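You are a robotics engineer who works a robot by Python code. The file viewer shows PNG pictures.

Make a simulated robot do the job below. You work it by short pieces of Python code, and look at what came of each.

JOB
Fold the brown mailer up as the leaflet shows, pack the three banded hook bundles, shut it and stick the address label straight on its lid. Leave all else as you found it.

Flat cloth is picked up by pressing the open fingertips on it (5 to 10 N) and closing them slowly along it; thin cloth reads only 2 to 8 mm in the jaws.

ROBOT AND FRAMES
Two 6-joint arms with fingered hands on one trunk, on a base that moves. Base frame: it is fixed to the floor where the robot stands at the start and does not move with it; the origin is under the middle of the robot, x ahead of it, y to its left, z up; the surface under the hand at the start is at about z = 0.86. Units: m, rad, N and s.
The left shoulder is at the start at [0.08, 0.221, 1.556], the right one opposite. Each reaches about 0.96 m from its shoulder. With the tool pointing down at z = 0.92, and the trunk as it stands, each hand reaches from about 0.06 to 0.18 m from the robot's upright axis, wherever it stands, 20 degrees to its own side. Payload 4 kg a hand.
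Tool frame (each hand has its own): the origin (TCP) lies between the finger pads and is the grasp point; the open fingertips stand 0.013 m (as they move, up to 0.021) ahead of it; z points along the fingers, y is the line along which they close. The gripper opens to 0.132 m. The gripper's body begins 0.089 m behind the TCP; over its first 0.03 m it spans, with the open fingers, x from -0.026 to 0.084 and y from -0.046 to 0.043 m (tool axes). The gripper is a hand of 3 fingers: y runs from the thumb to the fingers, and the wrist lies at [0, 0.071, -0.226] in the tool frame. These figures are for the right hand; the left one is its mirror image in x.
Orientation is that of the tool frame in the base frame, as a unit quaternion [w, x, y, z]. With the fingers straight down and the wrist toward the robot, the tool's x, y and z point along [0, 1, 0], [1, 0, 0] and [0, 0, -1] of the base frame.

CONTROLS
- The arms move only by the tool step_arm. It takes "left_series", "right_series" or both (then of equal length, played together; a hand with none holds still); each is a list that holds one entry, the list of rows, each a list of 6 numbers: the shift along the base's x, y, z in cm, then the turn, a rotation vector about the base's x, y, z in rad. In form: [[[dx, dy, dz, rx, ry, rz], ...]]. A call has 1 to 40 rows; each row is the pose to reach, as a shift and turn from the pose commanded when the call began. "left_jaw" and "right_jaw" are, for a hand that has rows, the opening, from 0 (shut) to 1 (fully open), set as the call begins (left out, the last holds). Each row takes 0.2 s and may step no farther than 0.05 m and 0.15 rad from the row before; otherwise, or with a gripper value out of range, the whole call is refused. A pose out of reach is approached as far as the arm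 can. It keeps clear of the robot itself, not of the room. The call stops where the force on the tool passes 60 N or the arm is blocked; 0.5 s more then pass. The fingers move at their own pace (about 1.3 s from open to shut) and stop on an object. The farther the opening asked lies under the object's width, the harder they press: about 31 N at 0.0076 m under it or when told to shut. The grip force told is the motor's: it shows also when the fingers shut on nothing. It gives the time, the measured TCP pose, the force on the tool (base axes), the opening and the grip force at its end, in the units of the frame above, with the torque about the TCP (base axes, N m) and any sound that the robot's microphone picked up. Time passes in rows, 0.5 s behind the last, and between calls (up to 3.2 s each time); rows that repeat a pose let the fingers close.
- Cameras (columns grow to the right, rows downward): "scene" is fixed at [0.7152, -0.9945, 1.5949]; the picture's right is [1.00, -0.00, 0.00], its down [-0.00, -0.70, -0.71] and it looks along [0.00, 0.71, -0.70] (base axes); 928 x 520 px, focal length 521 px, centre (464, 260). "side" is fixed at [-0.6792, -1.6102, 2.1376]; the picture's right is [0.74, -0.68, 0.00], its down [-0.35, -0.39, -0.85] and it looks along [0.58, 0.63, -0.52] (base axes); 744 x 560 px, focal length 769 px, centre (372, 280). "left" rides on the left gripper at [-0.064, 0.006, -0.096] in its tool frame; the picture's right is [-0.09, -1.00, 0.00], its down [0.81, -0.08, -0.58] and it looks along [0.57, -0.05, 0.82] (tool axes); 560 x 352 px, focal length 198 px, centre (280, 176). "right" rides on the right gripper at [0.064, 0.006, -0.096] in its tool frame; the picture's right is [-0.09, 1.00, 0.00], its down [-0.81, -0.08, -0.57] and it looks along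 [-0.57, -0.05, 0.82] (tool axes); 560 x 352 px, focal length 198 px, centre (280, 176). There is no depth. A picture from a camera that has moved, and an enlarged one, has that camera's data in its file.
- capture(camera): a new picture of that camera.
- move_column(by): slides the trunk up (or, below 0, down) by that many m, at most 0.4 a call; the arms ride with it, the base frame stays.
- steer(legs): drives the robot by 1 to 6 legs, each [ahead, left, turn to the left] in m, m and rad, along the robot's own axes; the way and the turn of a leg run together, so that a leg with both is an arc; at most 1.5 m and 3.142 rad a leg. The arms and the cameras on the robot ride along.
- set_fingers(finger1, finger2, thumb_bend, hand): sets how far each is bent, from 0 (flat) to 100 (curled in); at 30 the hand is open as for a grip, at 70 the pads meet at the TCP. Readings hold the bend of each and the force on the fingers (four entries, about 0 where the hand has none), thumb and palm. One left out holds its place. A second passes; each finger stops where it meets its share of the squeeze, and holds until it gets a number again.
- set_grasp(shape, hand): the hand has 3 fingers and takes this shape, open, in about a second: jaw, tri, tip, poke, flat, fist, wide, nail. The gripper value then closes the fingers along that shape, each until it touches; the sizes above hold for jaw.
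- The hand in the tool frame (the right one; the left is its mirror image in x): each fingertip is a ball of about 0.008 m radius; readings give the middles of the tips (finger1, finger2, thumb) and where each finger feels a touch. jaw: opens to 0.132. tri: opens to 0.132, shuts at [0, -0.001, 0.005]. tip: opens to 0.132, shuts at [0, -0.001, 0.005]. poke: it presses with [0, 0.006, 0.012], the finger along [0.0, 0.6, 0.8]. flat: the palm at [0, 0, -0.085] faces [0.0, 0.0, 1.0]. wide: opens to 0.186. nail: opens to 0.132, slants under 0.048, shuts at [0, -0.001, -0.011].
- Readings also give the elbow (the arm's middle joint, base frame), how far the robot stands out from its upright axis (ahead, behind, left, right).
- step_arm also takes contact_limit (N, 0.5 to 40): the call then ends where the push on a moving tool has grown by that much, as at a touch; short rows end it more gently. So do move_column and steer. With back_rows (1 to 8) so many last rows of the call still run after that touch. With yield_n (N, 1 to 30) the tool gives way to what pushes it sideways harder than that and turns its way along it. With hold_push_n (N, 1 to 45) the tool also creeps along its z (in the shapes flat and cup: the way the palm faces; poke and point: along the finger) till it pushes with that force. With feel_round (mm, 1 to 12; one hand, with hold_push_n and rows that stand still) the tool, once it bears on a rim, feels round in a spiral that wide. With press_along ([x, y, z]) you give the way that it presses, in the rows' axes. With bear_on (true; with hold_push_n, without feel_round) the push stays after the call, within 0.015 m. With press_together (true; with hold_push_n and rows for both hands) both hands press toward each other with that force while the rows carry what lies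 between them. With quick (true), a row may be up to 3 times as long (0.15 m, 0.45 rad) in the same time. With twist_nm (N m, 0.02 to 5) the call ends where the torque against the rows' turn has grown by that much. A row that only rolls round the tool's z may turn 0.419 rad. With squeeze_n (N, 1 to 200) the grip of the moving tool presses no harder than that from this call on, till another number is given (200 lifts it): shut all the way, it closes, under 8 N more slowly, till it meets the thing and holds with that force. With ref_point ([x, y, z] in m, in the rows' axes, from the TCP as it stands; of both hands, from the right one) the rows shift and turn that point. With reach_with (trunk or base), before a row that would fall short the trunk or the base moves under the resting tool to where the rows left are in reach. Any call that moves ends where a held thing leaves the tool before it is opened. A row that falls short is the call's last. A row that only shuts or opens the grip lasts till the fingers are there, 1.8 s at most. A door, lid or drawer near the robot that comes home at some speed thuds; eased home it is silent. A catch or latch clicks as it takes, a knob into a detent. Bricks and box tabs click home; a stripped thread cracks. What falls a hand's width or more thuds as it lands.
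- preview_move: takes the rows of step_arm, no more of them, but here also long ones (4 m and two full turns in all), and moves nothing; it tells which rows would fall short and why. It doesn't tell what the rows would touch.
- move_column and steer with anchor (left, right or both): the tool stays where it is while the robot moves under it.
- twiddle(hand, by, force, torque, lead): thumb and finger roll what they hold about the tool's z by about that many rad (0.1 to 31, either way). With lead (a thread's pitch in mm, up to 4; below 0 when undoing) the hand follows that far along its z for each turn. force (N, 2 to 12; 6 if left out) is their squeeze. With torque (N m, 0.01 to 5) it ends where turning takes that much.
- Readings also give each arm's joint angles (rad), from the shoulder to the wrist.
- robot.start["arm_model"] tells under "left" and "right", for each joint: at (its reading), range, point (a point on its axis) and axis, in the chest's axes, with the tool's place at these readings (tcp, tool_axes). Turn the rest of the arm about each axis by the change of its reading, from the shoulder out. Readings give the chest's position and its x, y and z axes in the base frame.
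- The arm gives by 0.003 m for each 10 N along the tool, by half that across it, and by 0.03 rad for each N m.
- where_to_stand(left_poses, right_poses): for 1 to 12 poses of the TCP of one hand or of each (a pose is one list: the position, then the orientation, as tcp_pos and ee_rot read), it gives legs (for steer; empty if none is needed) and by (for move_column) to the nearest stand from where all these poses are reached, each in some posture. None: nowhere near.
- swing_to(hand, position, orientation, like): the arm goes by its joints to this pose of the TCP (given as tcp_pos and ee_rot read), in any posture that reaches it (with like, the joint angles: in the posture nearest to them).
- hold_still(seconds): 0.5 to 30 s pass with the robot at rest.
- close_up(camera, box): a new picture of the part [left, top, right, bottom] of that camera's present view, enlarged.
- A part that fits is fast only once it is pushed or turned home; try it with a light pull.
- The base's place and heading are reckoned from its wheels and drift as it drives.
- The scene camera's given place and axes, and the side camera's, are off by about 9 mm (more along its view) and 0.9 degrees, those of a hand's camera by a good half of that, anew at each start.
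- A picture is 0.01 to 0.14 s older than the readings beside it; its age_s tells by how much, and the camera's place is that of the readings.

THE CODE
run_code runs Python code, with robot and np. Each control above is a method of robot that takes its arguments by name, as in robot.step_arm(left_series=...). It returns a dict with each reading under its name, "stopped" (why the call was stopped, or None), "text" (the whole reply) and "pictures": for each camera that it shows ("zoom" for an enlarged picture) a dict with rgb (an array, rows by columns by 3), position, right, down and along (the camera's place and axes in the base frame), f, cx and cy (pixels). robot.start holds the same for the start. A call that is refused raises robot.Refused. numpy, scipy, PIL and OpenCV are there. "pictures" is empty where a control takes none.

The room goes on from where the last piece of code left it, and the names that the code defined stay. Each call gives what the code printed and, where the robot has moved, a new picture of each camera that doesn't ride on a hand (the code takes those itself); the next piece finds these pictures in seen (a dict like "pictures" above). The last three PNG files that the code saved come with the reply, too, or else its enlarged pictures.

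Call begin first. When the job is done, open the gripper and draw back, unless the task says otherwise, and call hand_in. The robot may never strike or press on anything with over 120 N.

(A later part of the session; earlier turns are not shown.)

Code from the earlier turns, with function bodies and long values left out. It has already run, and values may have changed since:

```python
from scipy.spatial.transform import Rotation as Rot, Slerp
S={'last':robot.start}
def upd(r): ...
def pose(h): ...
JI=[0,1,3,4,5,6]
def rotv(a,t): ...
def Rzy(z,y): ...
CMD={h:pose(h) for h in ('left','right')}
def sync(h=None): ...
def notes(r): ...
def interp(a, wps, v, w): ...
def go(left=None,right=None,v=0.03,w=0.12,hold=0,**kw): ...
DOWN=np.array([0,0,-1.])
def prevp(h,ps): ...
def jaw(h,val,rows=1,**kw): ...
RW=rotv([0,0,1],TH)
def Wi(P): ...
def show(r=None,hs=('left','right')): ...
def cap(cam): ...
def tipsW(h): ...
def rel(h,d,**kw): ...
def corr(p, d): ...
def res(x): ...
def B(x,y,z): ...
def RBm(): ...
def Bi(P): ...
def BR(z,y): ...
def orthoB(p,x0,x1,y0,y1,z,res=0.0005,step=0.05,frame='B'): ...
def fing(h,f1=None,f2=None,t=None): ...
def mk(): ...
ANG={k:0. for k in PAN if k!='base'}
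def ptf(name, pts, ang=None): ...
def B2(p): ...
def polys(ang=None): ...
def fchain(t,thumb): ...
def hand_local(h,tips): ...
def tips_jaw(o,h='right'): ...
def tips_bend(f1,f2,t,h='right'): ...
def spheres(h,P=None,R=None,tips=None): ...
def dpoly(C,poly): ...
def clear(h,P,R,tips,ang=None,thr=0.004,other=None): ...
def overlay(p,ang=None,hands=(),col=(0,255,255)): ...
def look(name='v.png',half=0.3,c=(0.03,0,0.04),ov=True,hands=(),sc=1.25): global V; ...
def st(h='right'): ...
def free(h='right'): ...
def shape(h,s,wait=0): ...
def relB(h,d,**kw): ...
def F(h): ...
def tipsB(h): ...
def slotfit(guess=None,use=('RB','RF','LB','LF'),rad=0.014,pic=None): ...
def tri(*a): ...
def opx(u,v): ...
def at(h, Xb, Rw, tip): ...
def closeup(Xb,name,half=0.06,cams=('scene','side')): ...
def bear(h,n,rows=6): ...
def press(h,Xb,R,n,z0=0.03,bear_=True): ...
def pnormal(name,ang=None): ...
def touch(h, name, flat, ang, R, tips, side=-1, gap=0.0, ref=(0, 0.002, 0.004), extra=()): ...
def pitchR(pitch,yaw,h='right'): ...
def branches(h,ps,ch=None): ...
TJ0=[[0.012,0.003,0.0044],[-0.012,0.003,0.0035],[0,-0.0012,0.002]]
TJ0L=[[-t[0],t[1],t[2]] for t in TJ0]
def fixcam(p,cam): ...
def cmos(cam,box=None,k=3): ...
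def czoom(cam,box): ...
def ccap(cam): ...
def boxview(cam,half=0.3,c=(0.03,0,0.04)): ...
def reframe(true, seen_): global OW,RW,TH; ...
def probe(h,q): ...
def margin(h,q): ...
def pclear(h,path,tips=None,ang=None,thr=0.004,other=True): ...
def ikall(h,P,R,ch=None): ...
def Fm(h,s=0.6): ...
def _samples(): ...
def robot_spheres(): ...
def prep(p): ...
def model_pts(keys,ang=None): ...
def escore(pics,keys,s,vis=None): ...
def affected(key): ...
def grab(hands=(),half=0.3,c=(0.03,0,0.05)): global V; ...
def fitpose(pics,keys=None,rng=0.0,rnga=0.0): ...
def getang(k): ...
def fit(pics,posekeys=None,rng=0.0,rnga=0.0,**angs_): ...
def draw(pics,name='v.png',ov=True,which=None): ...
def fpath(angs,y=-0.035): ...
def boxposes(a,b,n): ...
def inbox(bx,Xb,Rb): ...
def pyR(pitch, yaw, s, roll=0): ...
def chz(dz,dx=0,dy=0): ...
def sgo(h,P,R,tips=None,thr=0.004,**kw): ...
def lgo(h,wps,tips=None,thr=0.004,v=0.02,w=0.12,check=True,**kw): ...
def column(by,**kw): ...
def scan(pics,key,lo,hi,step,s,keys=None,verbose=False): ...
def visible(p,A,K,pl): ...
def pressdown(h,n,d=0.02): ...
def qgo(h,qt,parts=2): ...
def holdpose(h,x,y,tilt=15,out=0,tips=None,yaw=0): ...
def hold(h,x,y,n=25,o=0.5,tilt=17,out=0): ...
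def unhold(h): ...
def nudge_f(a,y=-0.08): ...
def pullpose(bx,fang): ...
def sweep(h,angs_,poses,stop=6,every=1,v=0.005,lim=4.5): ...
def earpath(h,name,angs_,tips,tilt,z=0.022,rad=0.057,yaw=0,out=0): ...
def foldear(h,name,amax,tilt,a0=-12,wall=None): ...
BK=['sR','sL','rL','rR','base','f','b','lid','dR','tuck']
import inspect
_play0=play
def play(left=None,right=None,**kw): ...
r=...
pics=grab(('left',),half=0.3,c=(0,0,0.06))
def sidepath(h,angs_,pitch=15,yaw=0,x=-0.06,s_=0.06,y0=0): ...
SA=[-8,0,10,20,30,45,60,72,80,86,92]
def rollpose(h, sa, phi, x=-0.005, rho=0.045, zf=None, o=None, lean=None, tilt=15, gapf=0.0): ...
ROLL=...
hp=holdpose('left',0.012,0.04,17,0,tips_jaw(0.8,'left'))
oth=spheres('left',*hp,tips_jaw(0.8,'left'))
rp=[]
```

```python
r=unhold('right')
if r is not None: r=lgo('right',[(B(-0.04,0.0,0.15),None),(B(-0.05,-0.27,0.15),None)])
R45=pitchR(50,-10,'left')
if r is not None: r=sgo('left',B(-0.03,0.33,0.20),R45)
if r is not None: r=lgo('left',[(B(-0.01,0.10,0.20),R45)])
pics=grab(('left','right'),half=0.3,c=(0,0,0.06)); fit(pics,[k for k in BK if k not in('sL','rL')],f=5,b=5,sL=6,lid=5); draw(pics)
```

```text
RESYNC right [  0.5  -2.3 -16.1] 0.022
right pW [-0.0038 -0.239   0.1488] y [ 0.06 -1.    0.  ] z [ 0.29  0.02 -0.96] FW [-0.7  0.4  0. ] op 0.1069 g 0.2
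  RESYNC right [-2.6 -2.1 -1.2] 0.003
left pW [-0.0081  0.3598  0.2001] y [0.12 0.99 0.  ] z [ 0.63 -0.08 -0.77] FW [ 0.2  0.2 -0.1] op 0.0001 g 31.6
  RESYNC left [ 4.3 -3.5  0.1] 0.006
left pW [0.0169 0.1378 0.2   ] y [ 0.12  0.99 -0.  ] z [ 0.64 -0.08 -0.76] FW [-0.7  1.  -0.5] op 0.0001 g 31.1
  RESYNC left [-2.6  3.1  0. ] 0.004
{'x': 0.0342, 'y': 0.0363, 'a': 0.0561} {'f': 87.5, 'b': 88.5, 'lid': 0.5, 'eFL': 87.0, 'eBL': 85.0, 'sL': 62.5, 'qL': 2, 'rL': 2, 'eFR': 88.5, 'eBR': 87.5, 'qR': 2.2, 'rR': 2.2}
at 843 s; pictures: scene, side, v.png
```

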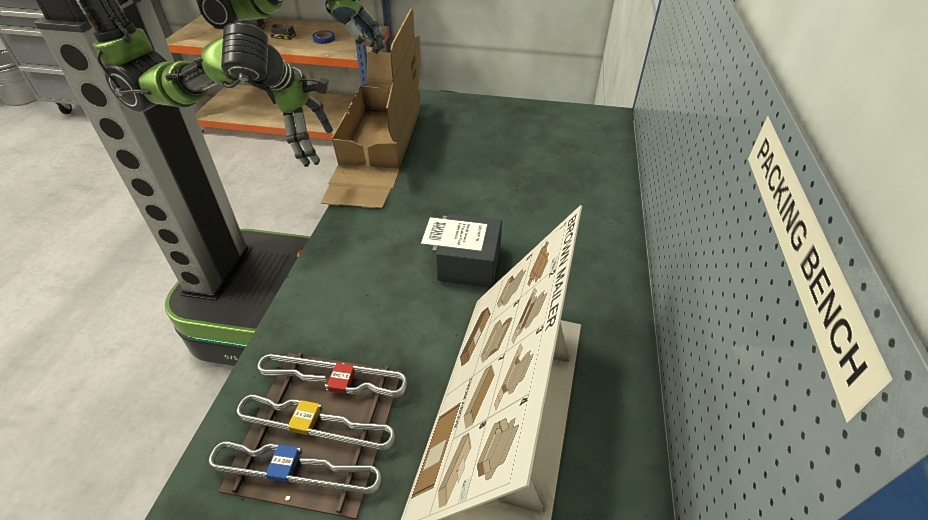

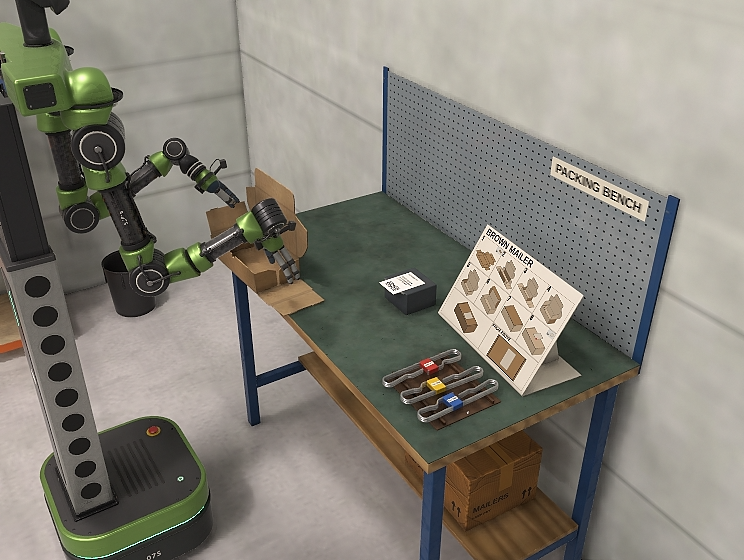

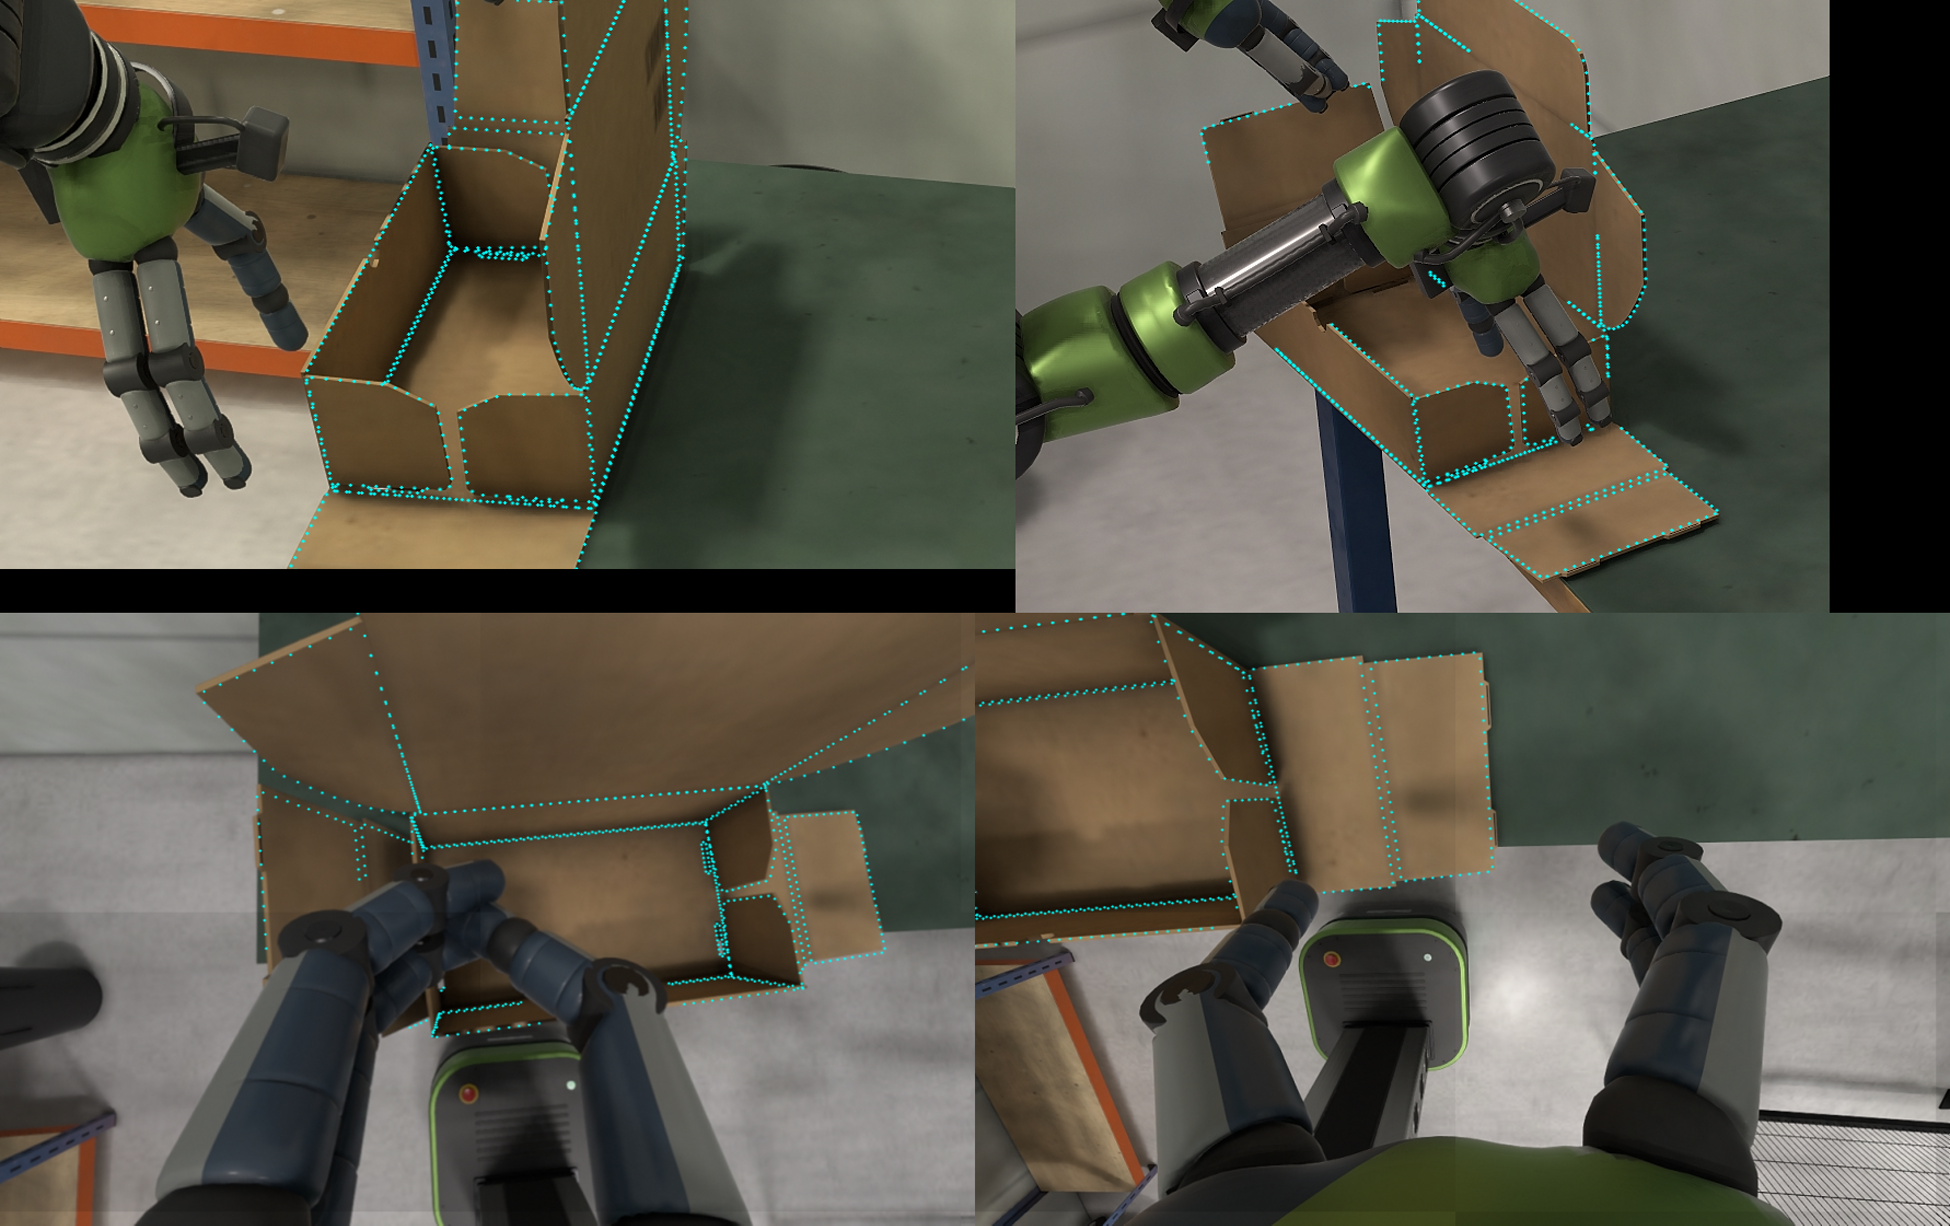

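```python
def play(left=None,right=None,**kw):
    r=_play0(left=left,right=right,**kw)
    def dev(h):
        P,R_=pose(h); return np.linalg.norm(P-CMD[h][0]),Rot.from_matrix(R_@CMD[h][1].T).magnitude(),np.linalg.norm(F(h))
    for h,s in (('left',left),('right',right)):
        if s:
            d,a,f=dev(h)
            if f<4 and (d>0.003 or a>0.03):
                notes(upd(robot.hold_still(seconds=0.6))); d,a,f=dev(h)
                if f<4 and (d>0.002 or a>0.02): print('  RESYNC',h,((pose(h)[0]-CMD[h][0])@RW*1000).round(1),round(a,3)); sync(h)
    return r
def unhold(h):
    rel(h,[0,0,0.022],v=0.005,quiet=True); upd(robot.hold_still(seconds=0.5)); sync(h)
    return lgo(h,(CMD[h][0]+RBm()@np.array([-0.03,0,0.1]),None),thr=-0.002,quiet=True)
upd(robot.hold_still(seconds=0.5)); sync()
r=hold('left',0.012,0.04,30,o=0.8); st('left')
jaw('right',0,rows=2); st('right'); tr0=S['last']['right_fingertips']
pics=grab(('right',),half=0.3,c=(0,0,0.06)); fit(pics,[k for k in BK if k not in('sL','rL')],f=5,b=5); draw(pics,which=[0,2])
```

```text
>> stopped in row 5 (left hand): the force on the tool changed by as much as was asked; the commanded pose now lies on the row's line, as far along as the tool got
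left pW [0.0448 0.0757 0.0174] y [-0.06  1.    0.03] z [ 0.29  0.04 -0.95] FW [-4.1 -1.9 29.8] op 0.1056 g 0.0
[[-0.0126, 0.0609, 0.0066], [0.0123, 0.0629, 0.0039], [0.0006, -0.0623, 0.0038]] [38.0, 37.0, 38.0] [0.0, 22.1, 0.0, 0.0, 7.3, 0.1] 0.0 [None, [0.0159, 0.0671, 0.012], [0.0052, -0.0692, 0.0114]]
[[0.0115, 0.001, 0.003], [-0.0124, -0.0001, 0.0025], [0.0003, 0.0039, 0.0002]] [73.0, 74.0, 73.0] [0.1, 0.0, 0.0, 0.0, 0.0, 0.0] 30.9 None
{'x': 0.0343, 'y': 0.0352, 'a': 0.0546} {'f': 87.5, 'b': 88.5, 'lid': 0.5, 'eFL': 87.0, 'eBL': 85.0, 'sL': 62.5, 'qL': 2, 'rL': 2, 'eFR': 88.5, 'eBR': 87.5, 'qR': 2.2, 'rR': 2.2}
at 858 s; pictures: scene, side, v.png
```

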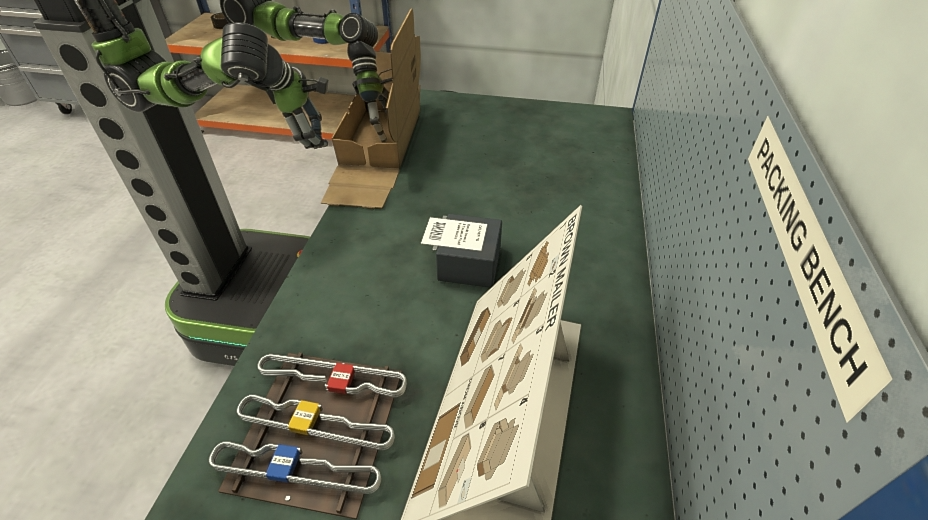

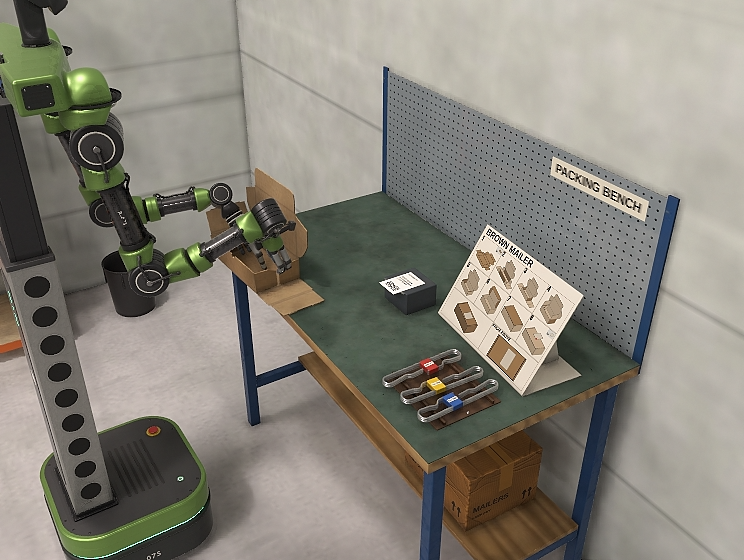

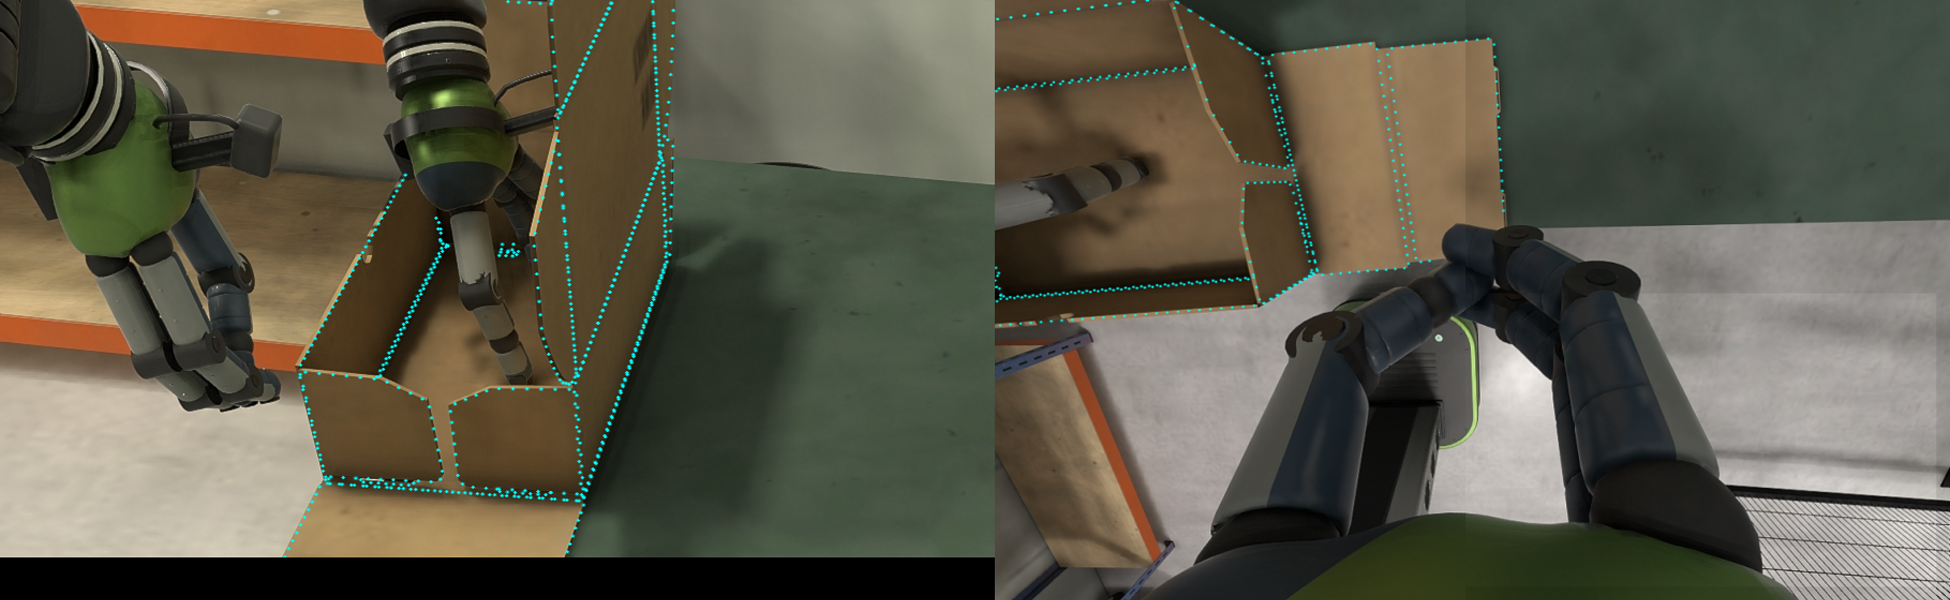

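```python
SA=[-8,0,10,20,30,45,60,72,80,86,91,95]
sp=sidepath('right',SA,10,22,x=(-0.065,-0.058),y0=10); R=sp[0][1]
P0=B(-0.10,-0.23,0.05); P1=B(-0.10,-0.21,-0.04)
r=sgo('right',P0,R)
print(np.array(S['last']['right_joint angles'])[JI])
if r is not None: r=lgo('right',[(P1,R),(sp[0][0]-[0,0,0.003],R)],thr=0.003,v=0.012)
print(Wi(CMD['right'][0]),Wi(pose('right')[0]))
pics=grab(('right',),half=0.2,c=(0,-0.15,0.03)); draw(pics,which=[0,2])
```

```text
right pW [-0.0534 -0.1988  0.0498] y [ 0.23 -0.97 -0.  ] z [ 0.96  0.23 -0.17] FW [ 0.5 -0.2  0.6] op 0.0001 g 30.9
[ 0.56  -0.333  1.524  1.473 -1.452 -0.258]
right pW [-0.0229 -0.1607 -0.0363] y [ 0.23 -0.97 -0.  ] z [ 0.96  0.23 -0.17] FW [-0.7 -0.3  0. ] op 0.0001 g 30.6
[-0.0243 -0.1627 -0.0361] [-0.0229 -0.1607 -0.0363]
at 864 s; pictures: scene, side, v.png
```

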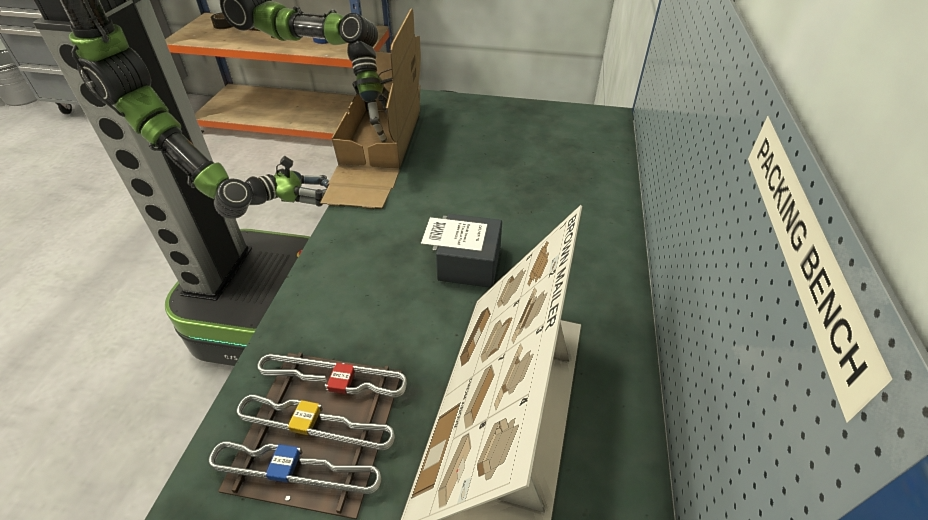

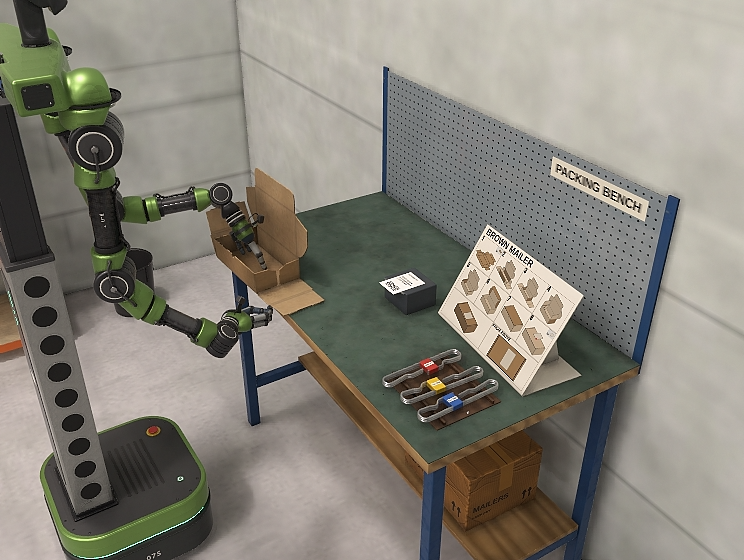

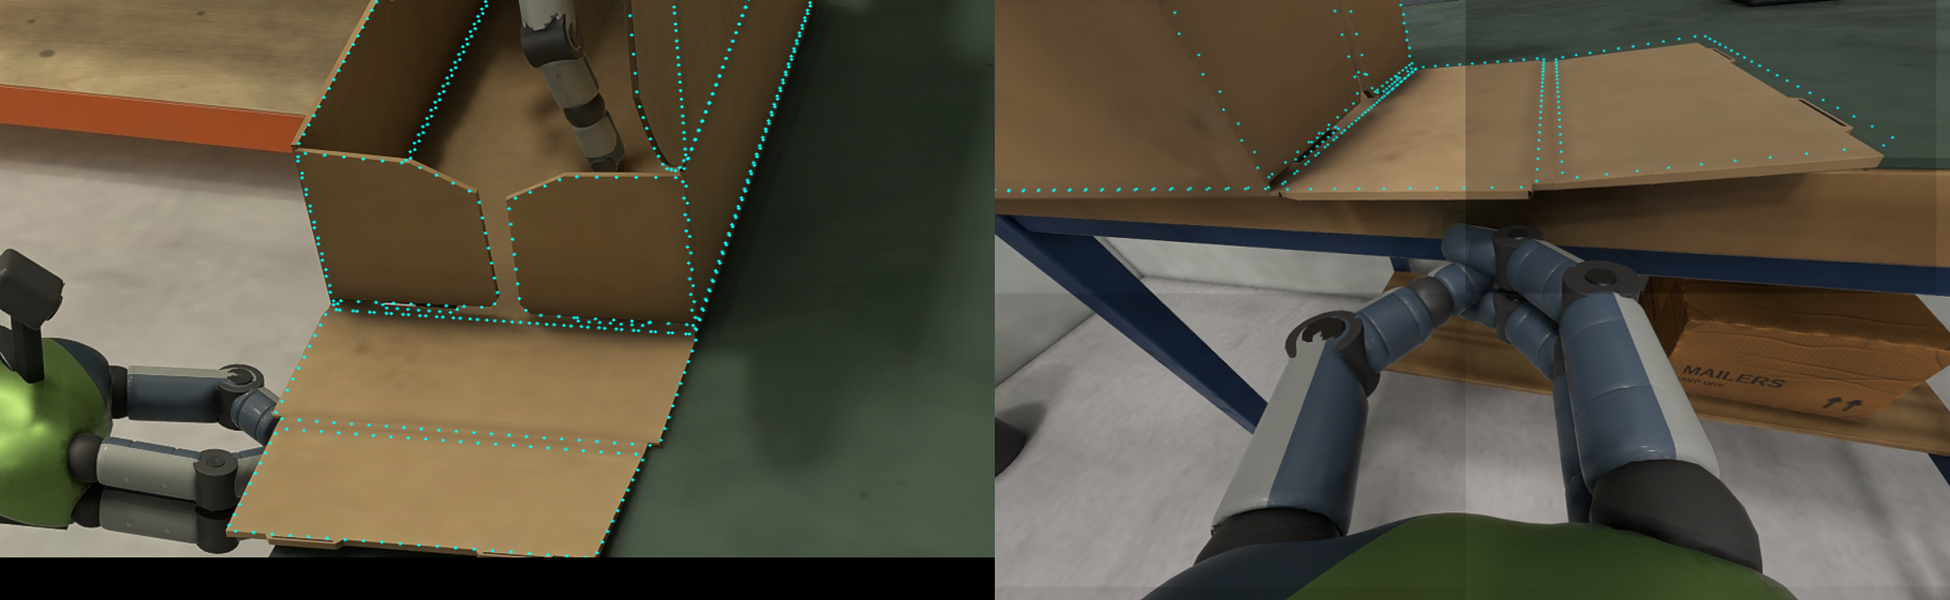

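```python
NS=[k for k in BK if k not in('sL','rL','sR','rR')]
if prevp('right',interp(CMD['right'],sp[1:],0.015,0.1)):
    ok=sweep('right',SA[1:8],sp[1:8],stop=7,lim=5)
    if ok: sweep('right',SA[8:],sp[8:],stop=5.5,lim=4,v=0.003)
    ANG['sR']=85; pics=grab(('right',),half=0.25,c=(0,-0.1,0.08)); fit(pics,NS,sR=(40,95),RR=(-6,12),f=5); show(); draw(pics,which=[0,2])
```

```text
right every row is in reach
  RESYNC right [ 1.2  1.9 -2.1] 0.001
  RESYNC right [-1.9 -1.9  1.8] 0.006
0:[-1.3, 0.4, -0.5] 10:[0.3, -0.4, -1.5] 20:[1.0, 0.8, -2.0] 30:[-0.4, 0.6, -2.3] 45:[-0.4, -1.1, -1.7] 60:[-1.3, -0.8, -1.9] 72:[-1.4, -2.1, -2.0]
  >> stopped in row 3 (right hand): the force on the tool changed by as much as was asked; the commanded pose now lies on the row's line, as far along as the tool got
80:[0.2, -2.0, -1.7] 86:[-0.1, -1.8, -1.3] 91:[-0.5, -1.6, -0.5] 95:[-0.4, -1.8, -1.0] STOP
{'x': 0.0341, 'y': 0.0365, 'a': 0.0586} {'f': 87.5, 'b': 88.5, 'lid': 0.5, 'eFL': 87.0, 'eBL': 85.0, 'sL': 62.5, 'qL': 2, 'rL': 2, 'eFR': 88.5, 'eBR': 87.5, 'sR': 88.5, 'qR': 2.2, 'rR': 2.2}
STOPPED: stopped in row 3 (right hand): the force on the tool changed by as much as was asked; the commanded pose now lies on the row's line, as far along as the tool got
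left pW [0.0449 0.0743 0.0172] y [-0.06  1.    0.02] z [ 0.3   0.03 -0.95] FW [-2.6 -3.3 28.9] op 0.1028 g 0.7
right pW [-0.0205 -0.1229  0.0638] y [ 0.43 -0.9   0.01] z [ 0.89  0.42 -0.17] FW [-0.4 -1.8 -1. ] op 0.0001 g 30.9
at 882 s; pictures: scene, side, v.png
```

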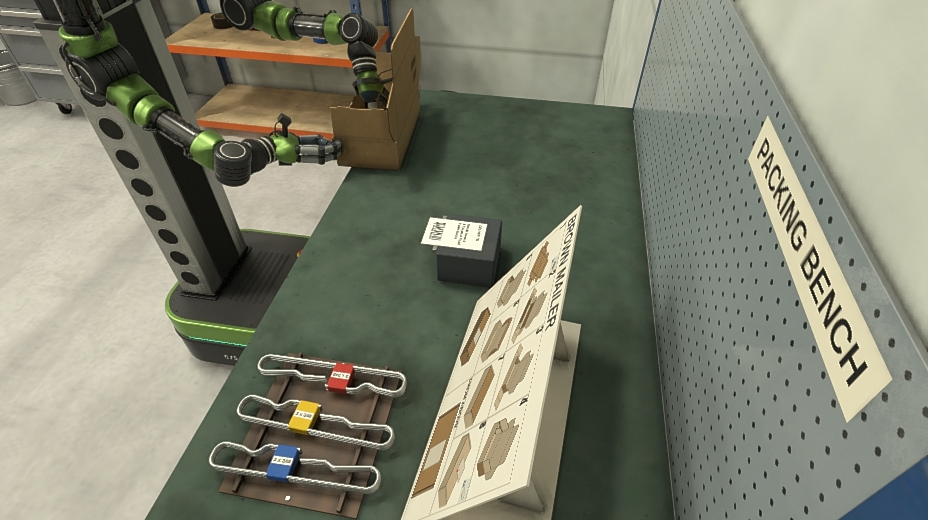

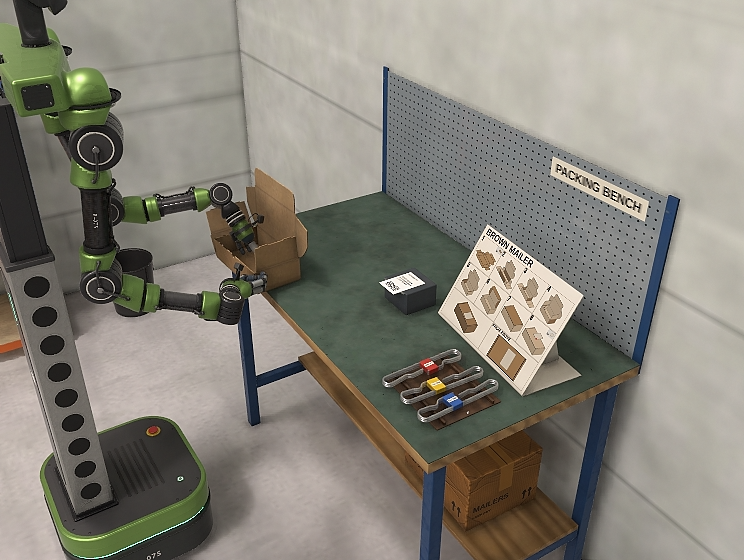

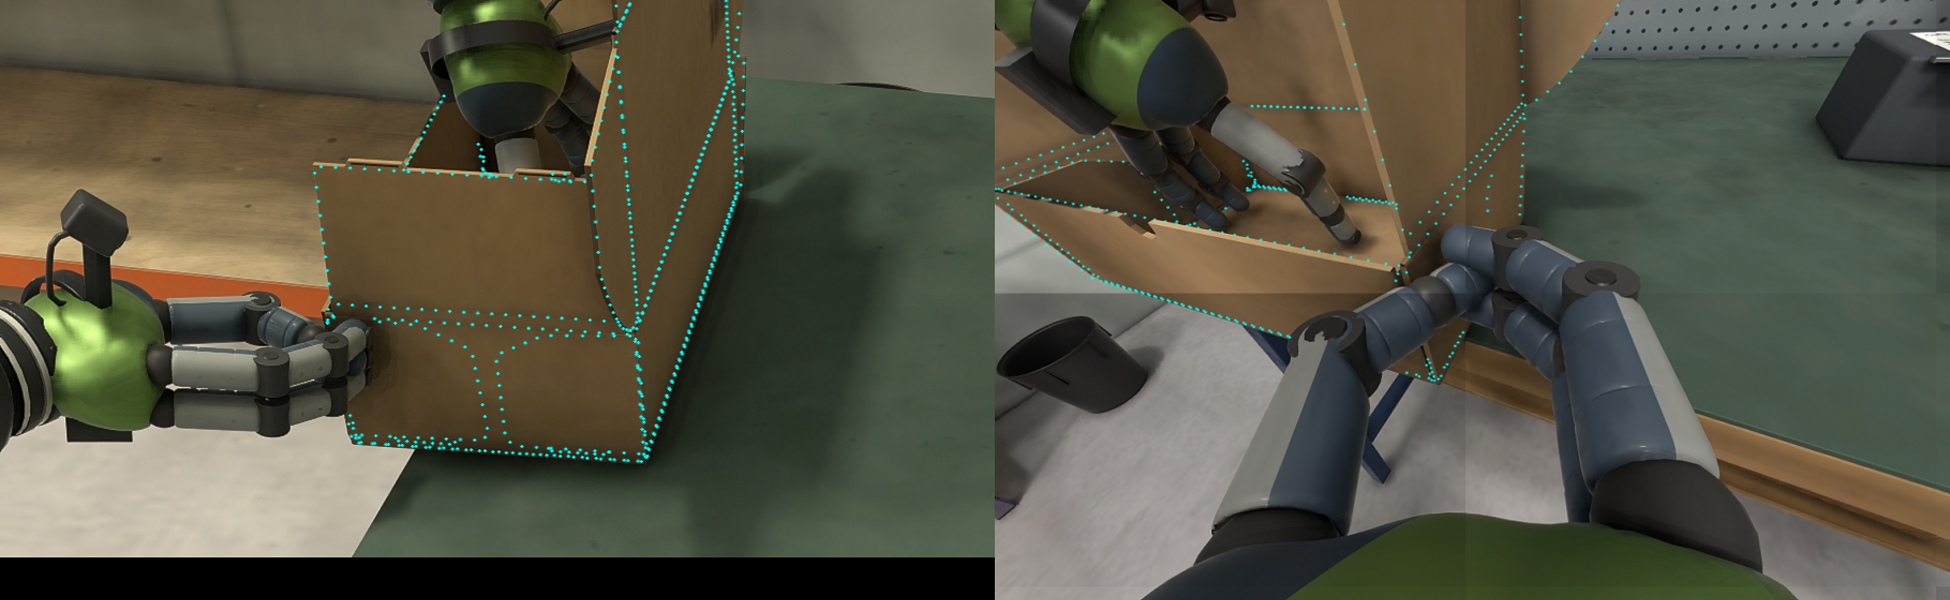

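```python
exec(inspect.getsource(play).replace("(d>0.003 or a>0.03)","(d>0.005 or a>0.03)").replace("(d>0.002 or a>0.02)","(d>0.004 or a>0.025)"),globals())
bk=sidepath('right',[80,65,50,42],10,22,x=-0.058,y0=10); go(right=bk,v=0.008,quiet=True); ANG['sR']=62
r=lgo('right',[(B(-0.06,-0.30,0.05),None),(B(-0.04,-0.33,0.10),None)],quiet=True)
jaw('right',0.45,rows=2); st('right')
p,o,lean,tips,ang=rollpose('right',50,0,o=0.45,lean=50)
r=sgo('right',p[0]+RBm()@[0,-0.03,0.0],p[1])
upd(robot.hold_still(seconds=0.5)); print((pose('right')[0]-CMD['right'][0])@RW); sync('right')
pics=grab(('right',),half=0.25,c=(0,-0.1,0.08)); fit(pics,NS,sR=(50,75),f=5,b=5); draw(pics,which=[0,2])
```

```text
[[0.0116, 0.0366, 0.0052], [-0.0117, 0.0385, 0.0043], [0.0, -0.0373, 0.0036]] [52.0, 52.0, 52.0] [0.0, 0.0, 0.1, 0.1, 0.0, 0.0] 0.0 None
right pW [ 0.0476 -0.251   0.0641] y [ 0.04 -0.65 -0.76] z [ 0.21  0.75 -0.63] FW [ 0.  -0.1  0.2] op 0.0588 g 0.1
[ 0.0029 -0.0003 -0.0018]
{'x': 0.0345, 'y': 0.037, 'a': 0.0543} {'f': 87.5, 'b': 88.5, 'lid': 0.5, 'eFL': 87.0, 'eBL': 85.0, 'sL': 62.5, 'qL': 2, 'rL': 2, 'eFR': 88.5, 'eBR': 87.5, 'sR': 64.0, 'qR': 2.2, 'rR': 2.2}
at 894 s; pictures: scene, side, v.png
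```

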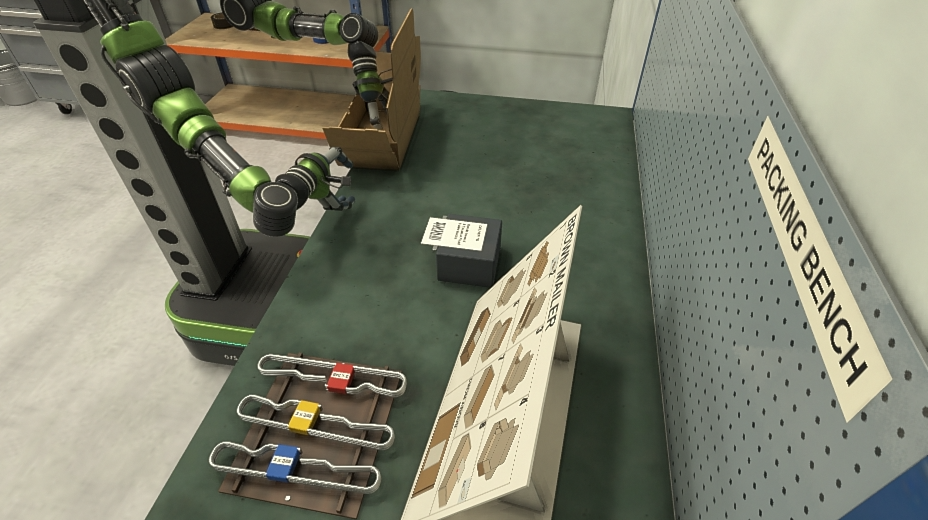

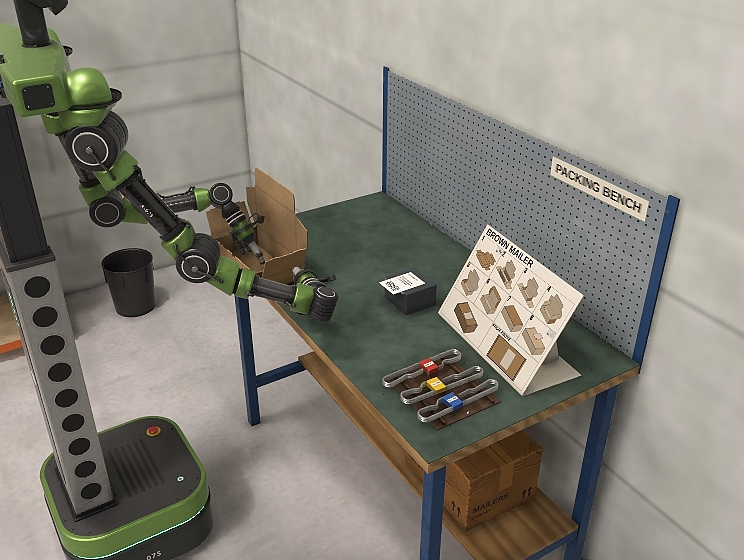

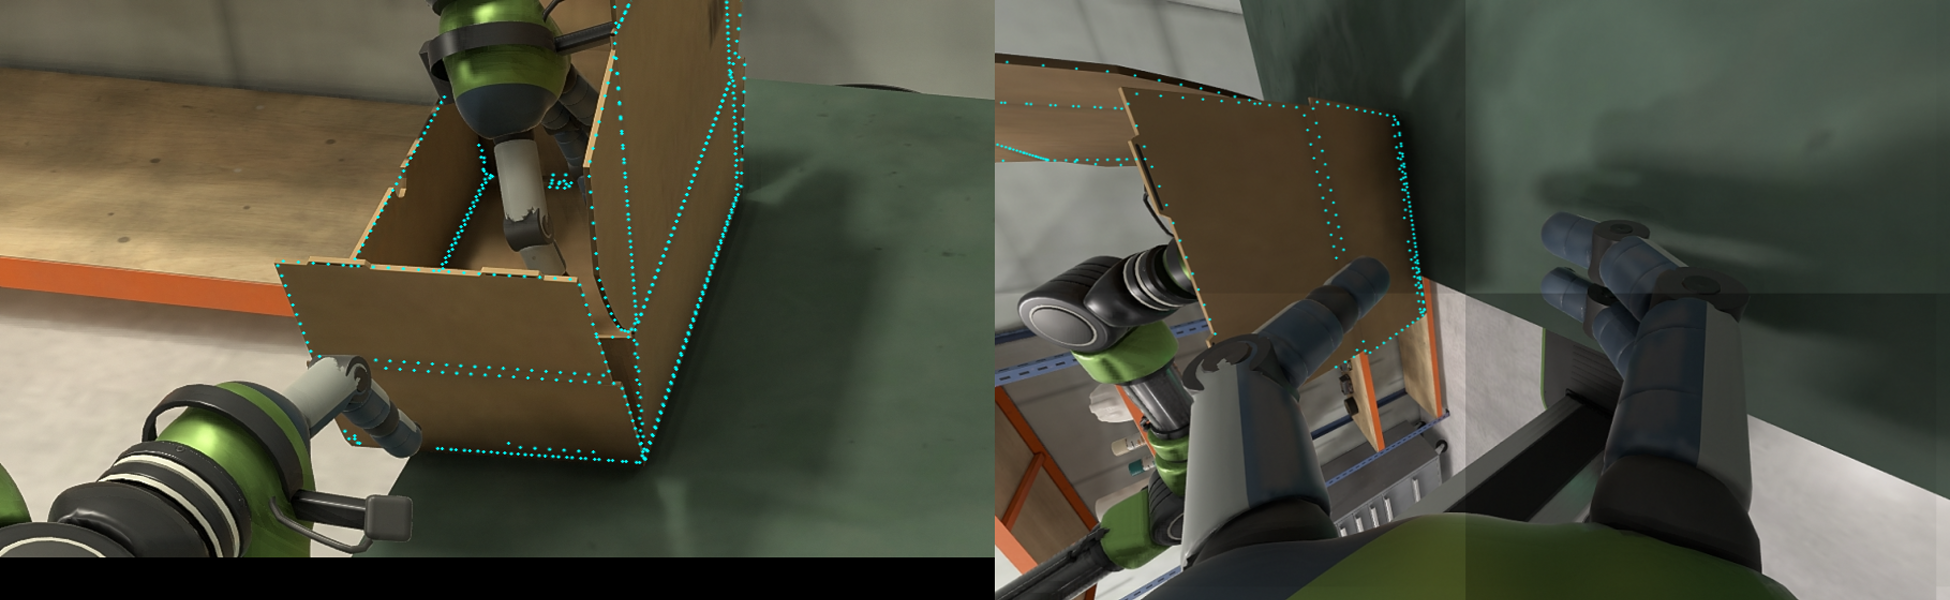

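```python
JAW={'right':0.45}
def rollgo(h,seq,stop=8,lim=6,v=0.004,**kk):
    for sa,phi,k in seq:
        p,o,lean,tips,ang=rollpose(h,sa,phi,**{**kk,**k}); path=interp(CMD[h],[p],v,0.05); a={}
        if abs(o-JAW.get(h,-1))>0.024: a[h[0]+'j']=float(max(o,0)); JAW[h]=o
        r=play(**{h:path+[path[-1]]*2},quiet=True,contact_limit=lim,**a)
        print(sa,phi,'o',round(o,2),'F',F(h).round(1),'ff',r[h+'_finger forces'],'op',r[h+'_opening'])
        if r['stopped'] or np.linalg.norm(F(h))>stop: return False
    return True
ps=[rollpose('right',sa,phi,**k)[0] for sa,phi,k in ROLL]
if prevp('right',interp(CMD['right'],ps,0.02,0.1)):
    ok=rollgo('right',ROLL[:6])
    ANG.update(sR=90,qR=30,rR=30); pics=grab(('right',),half=0.2,c=(0,-0.1,0.08)); fit(pics,NS,RR=(20,90),sR=4); draw(pics,which=[0,2])
```

```text
right every row is in reach
55 0 o 0.45 F [-0.4  0.3 -0.5] ff [0.0, 0.1, 0.0, 0.1, 0.0, 0.0] op 0.0588
70 0 o 0.45 F [-0.4 -0.6  0.1] ff [0.0, 0.1, 0.1, 0.0, 0.2, 0.0] op 0.0588
90 0 o 0.45 F [ 0.7  0.  -0.7] ff [0.1, 0.1, 0.0, 0.1, 0.6, 0.0] op 0.0597
90 20 o 0.45 F [ 0.7 -1.7 -1.3] ff [0.1, 0.0, 0.0, 0.0, 1.8, 0.0] op 0.0588
90 40 o 0.45 F [-0.3 -2.5  0.8] ff [0.0, 0.0, 0.0, 0.1, 2.3, 0.0] op 0.0591
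90 60 o 0.45 F [ 0.7 -2.6  1.6] ff [0.0, 0.0, 0.0, 0.0, 2.1, 0.0] op 0.0602
{'x': 0.0346, 'y': 0.0372, 'a': 0.0552} {'f': 87.5, 'b': 88.5, 'lid': 0.5, 'eFL': 87.0, 'eBL': 85.0, 'sL': 62.5, 'qL': 2, 'rL': 2, 'eFR': 88.5, 'eBR': 87.5, 'sR': 88.5, 'qR': 28.5, 'rR': 28.5}
at 907 s; pictures: scene, side, v.png
```

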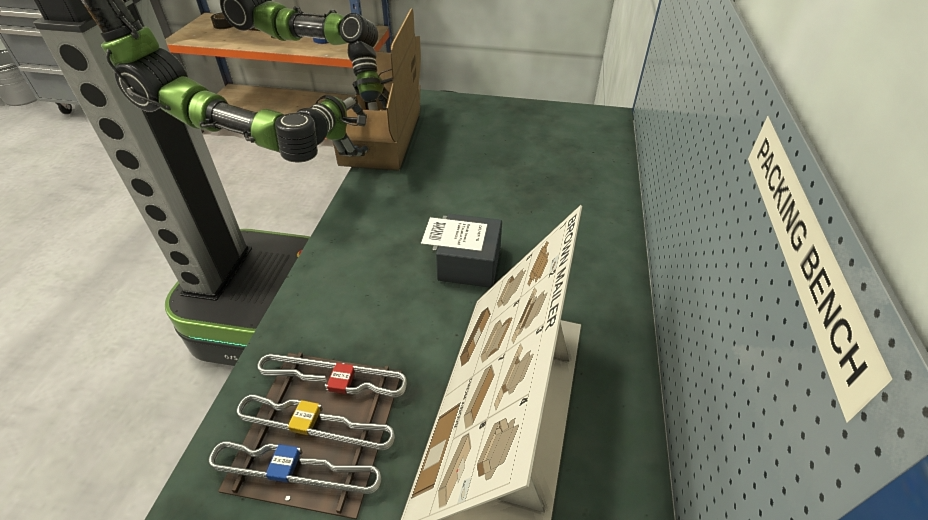

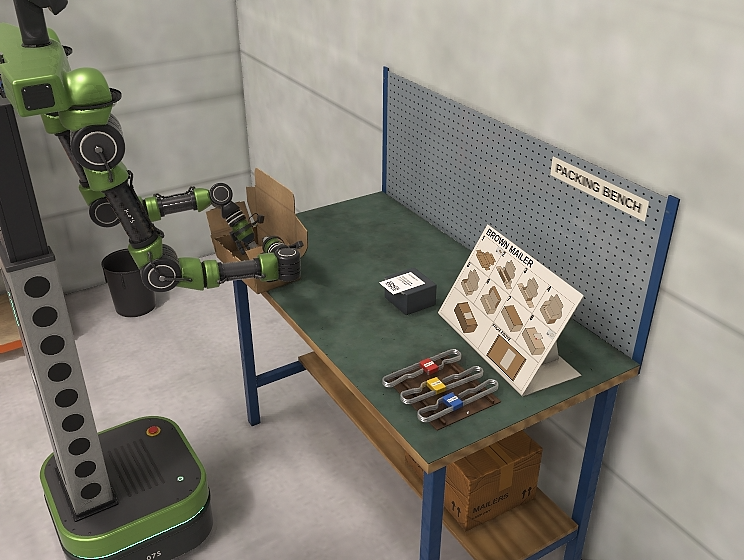

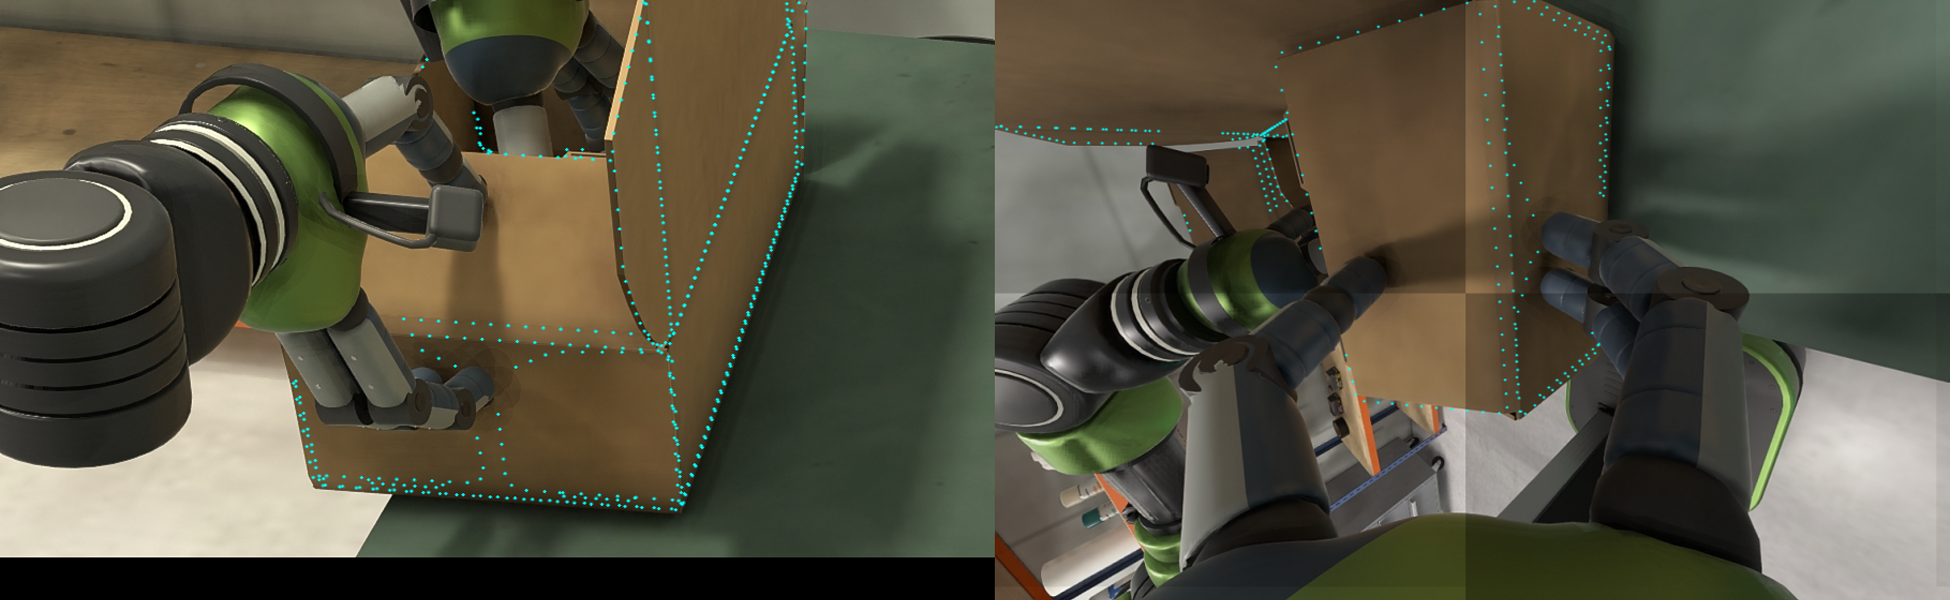

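```python
R2=[(90,75,dict(zf=0.055,gapf=0.005)),(90,90,dict(zf=0.055,gapf=0.004)),(90,105,dict(zf=0.053,gapf=0.003)),(90,120,dict(zf=0.05,gapf=0.002))]
ok=rollgo('right',R2)
ANG.update(sR=89,qR=58,rR=58); pics=grab(('right',),half=0.2,c=(0,-0.1,0.08)); fit(pics,NS,RR=(70,135),f=5,b=4); draw(pics,which=[0,2]); st('right')
```

```text
90 75 o 0.45 F [-1.3 -1.4  2.6] ff [0.0, 0.0, 0.0, 0.0, 2.0, 0.0] op 0.0598
90 90 o 0.43 F [ 0.1 -3.6  2.6] ff [0.3, 2.3, 0.0, 0.0, 1.7, 0.0] op 0.0461
90 105 o 0.39 F [ 0.4 -0.6  2.7] ff [0.0, 0.3, 0.1, 0.1, 1.5, 0.0] op 0.0528
90 120 o 0.35 F [ 0.4 -3.2  3.8] ff [0.7, 1.8, 0.0, 0.0, 1.7, 0.0] op 0.0453
{'x': 0.034, 'y': 0.0353, 'a': 0.0496} {'f': 87.5, 'b': 88.5, 'lid': 0.5, 'eFL': 87.0, 'eBL': 85.0, 'sL': 62.5, 'qL': 2, 'rL': 2, 'eFR': 88.5, 'eBR': 87.5, 'sR': 89, 'qR': 56.0, 'rR': 56.0}
[[0.0117, 0.0306, 0.0049], [-0.0115, 0.0304, 0.005], [0.0003, -0.0304, 0.0042]] [57.0, 56.0, 56.0] [0.7, 1.8, 0.0, 0.0, 1.7, 0.0] 1.6 [[0.0107, 0.0232, 0.0074], [-0.0115, 0.0246, 0.0057], [-0.0028, -0.0257, 0.0086]]
at 913 s; pictures: scene, side, v.png
```

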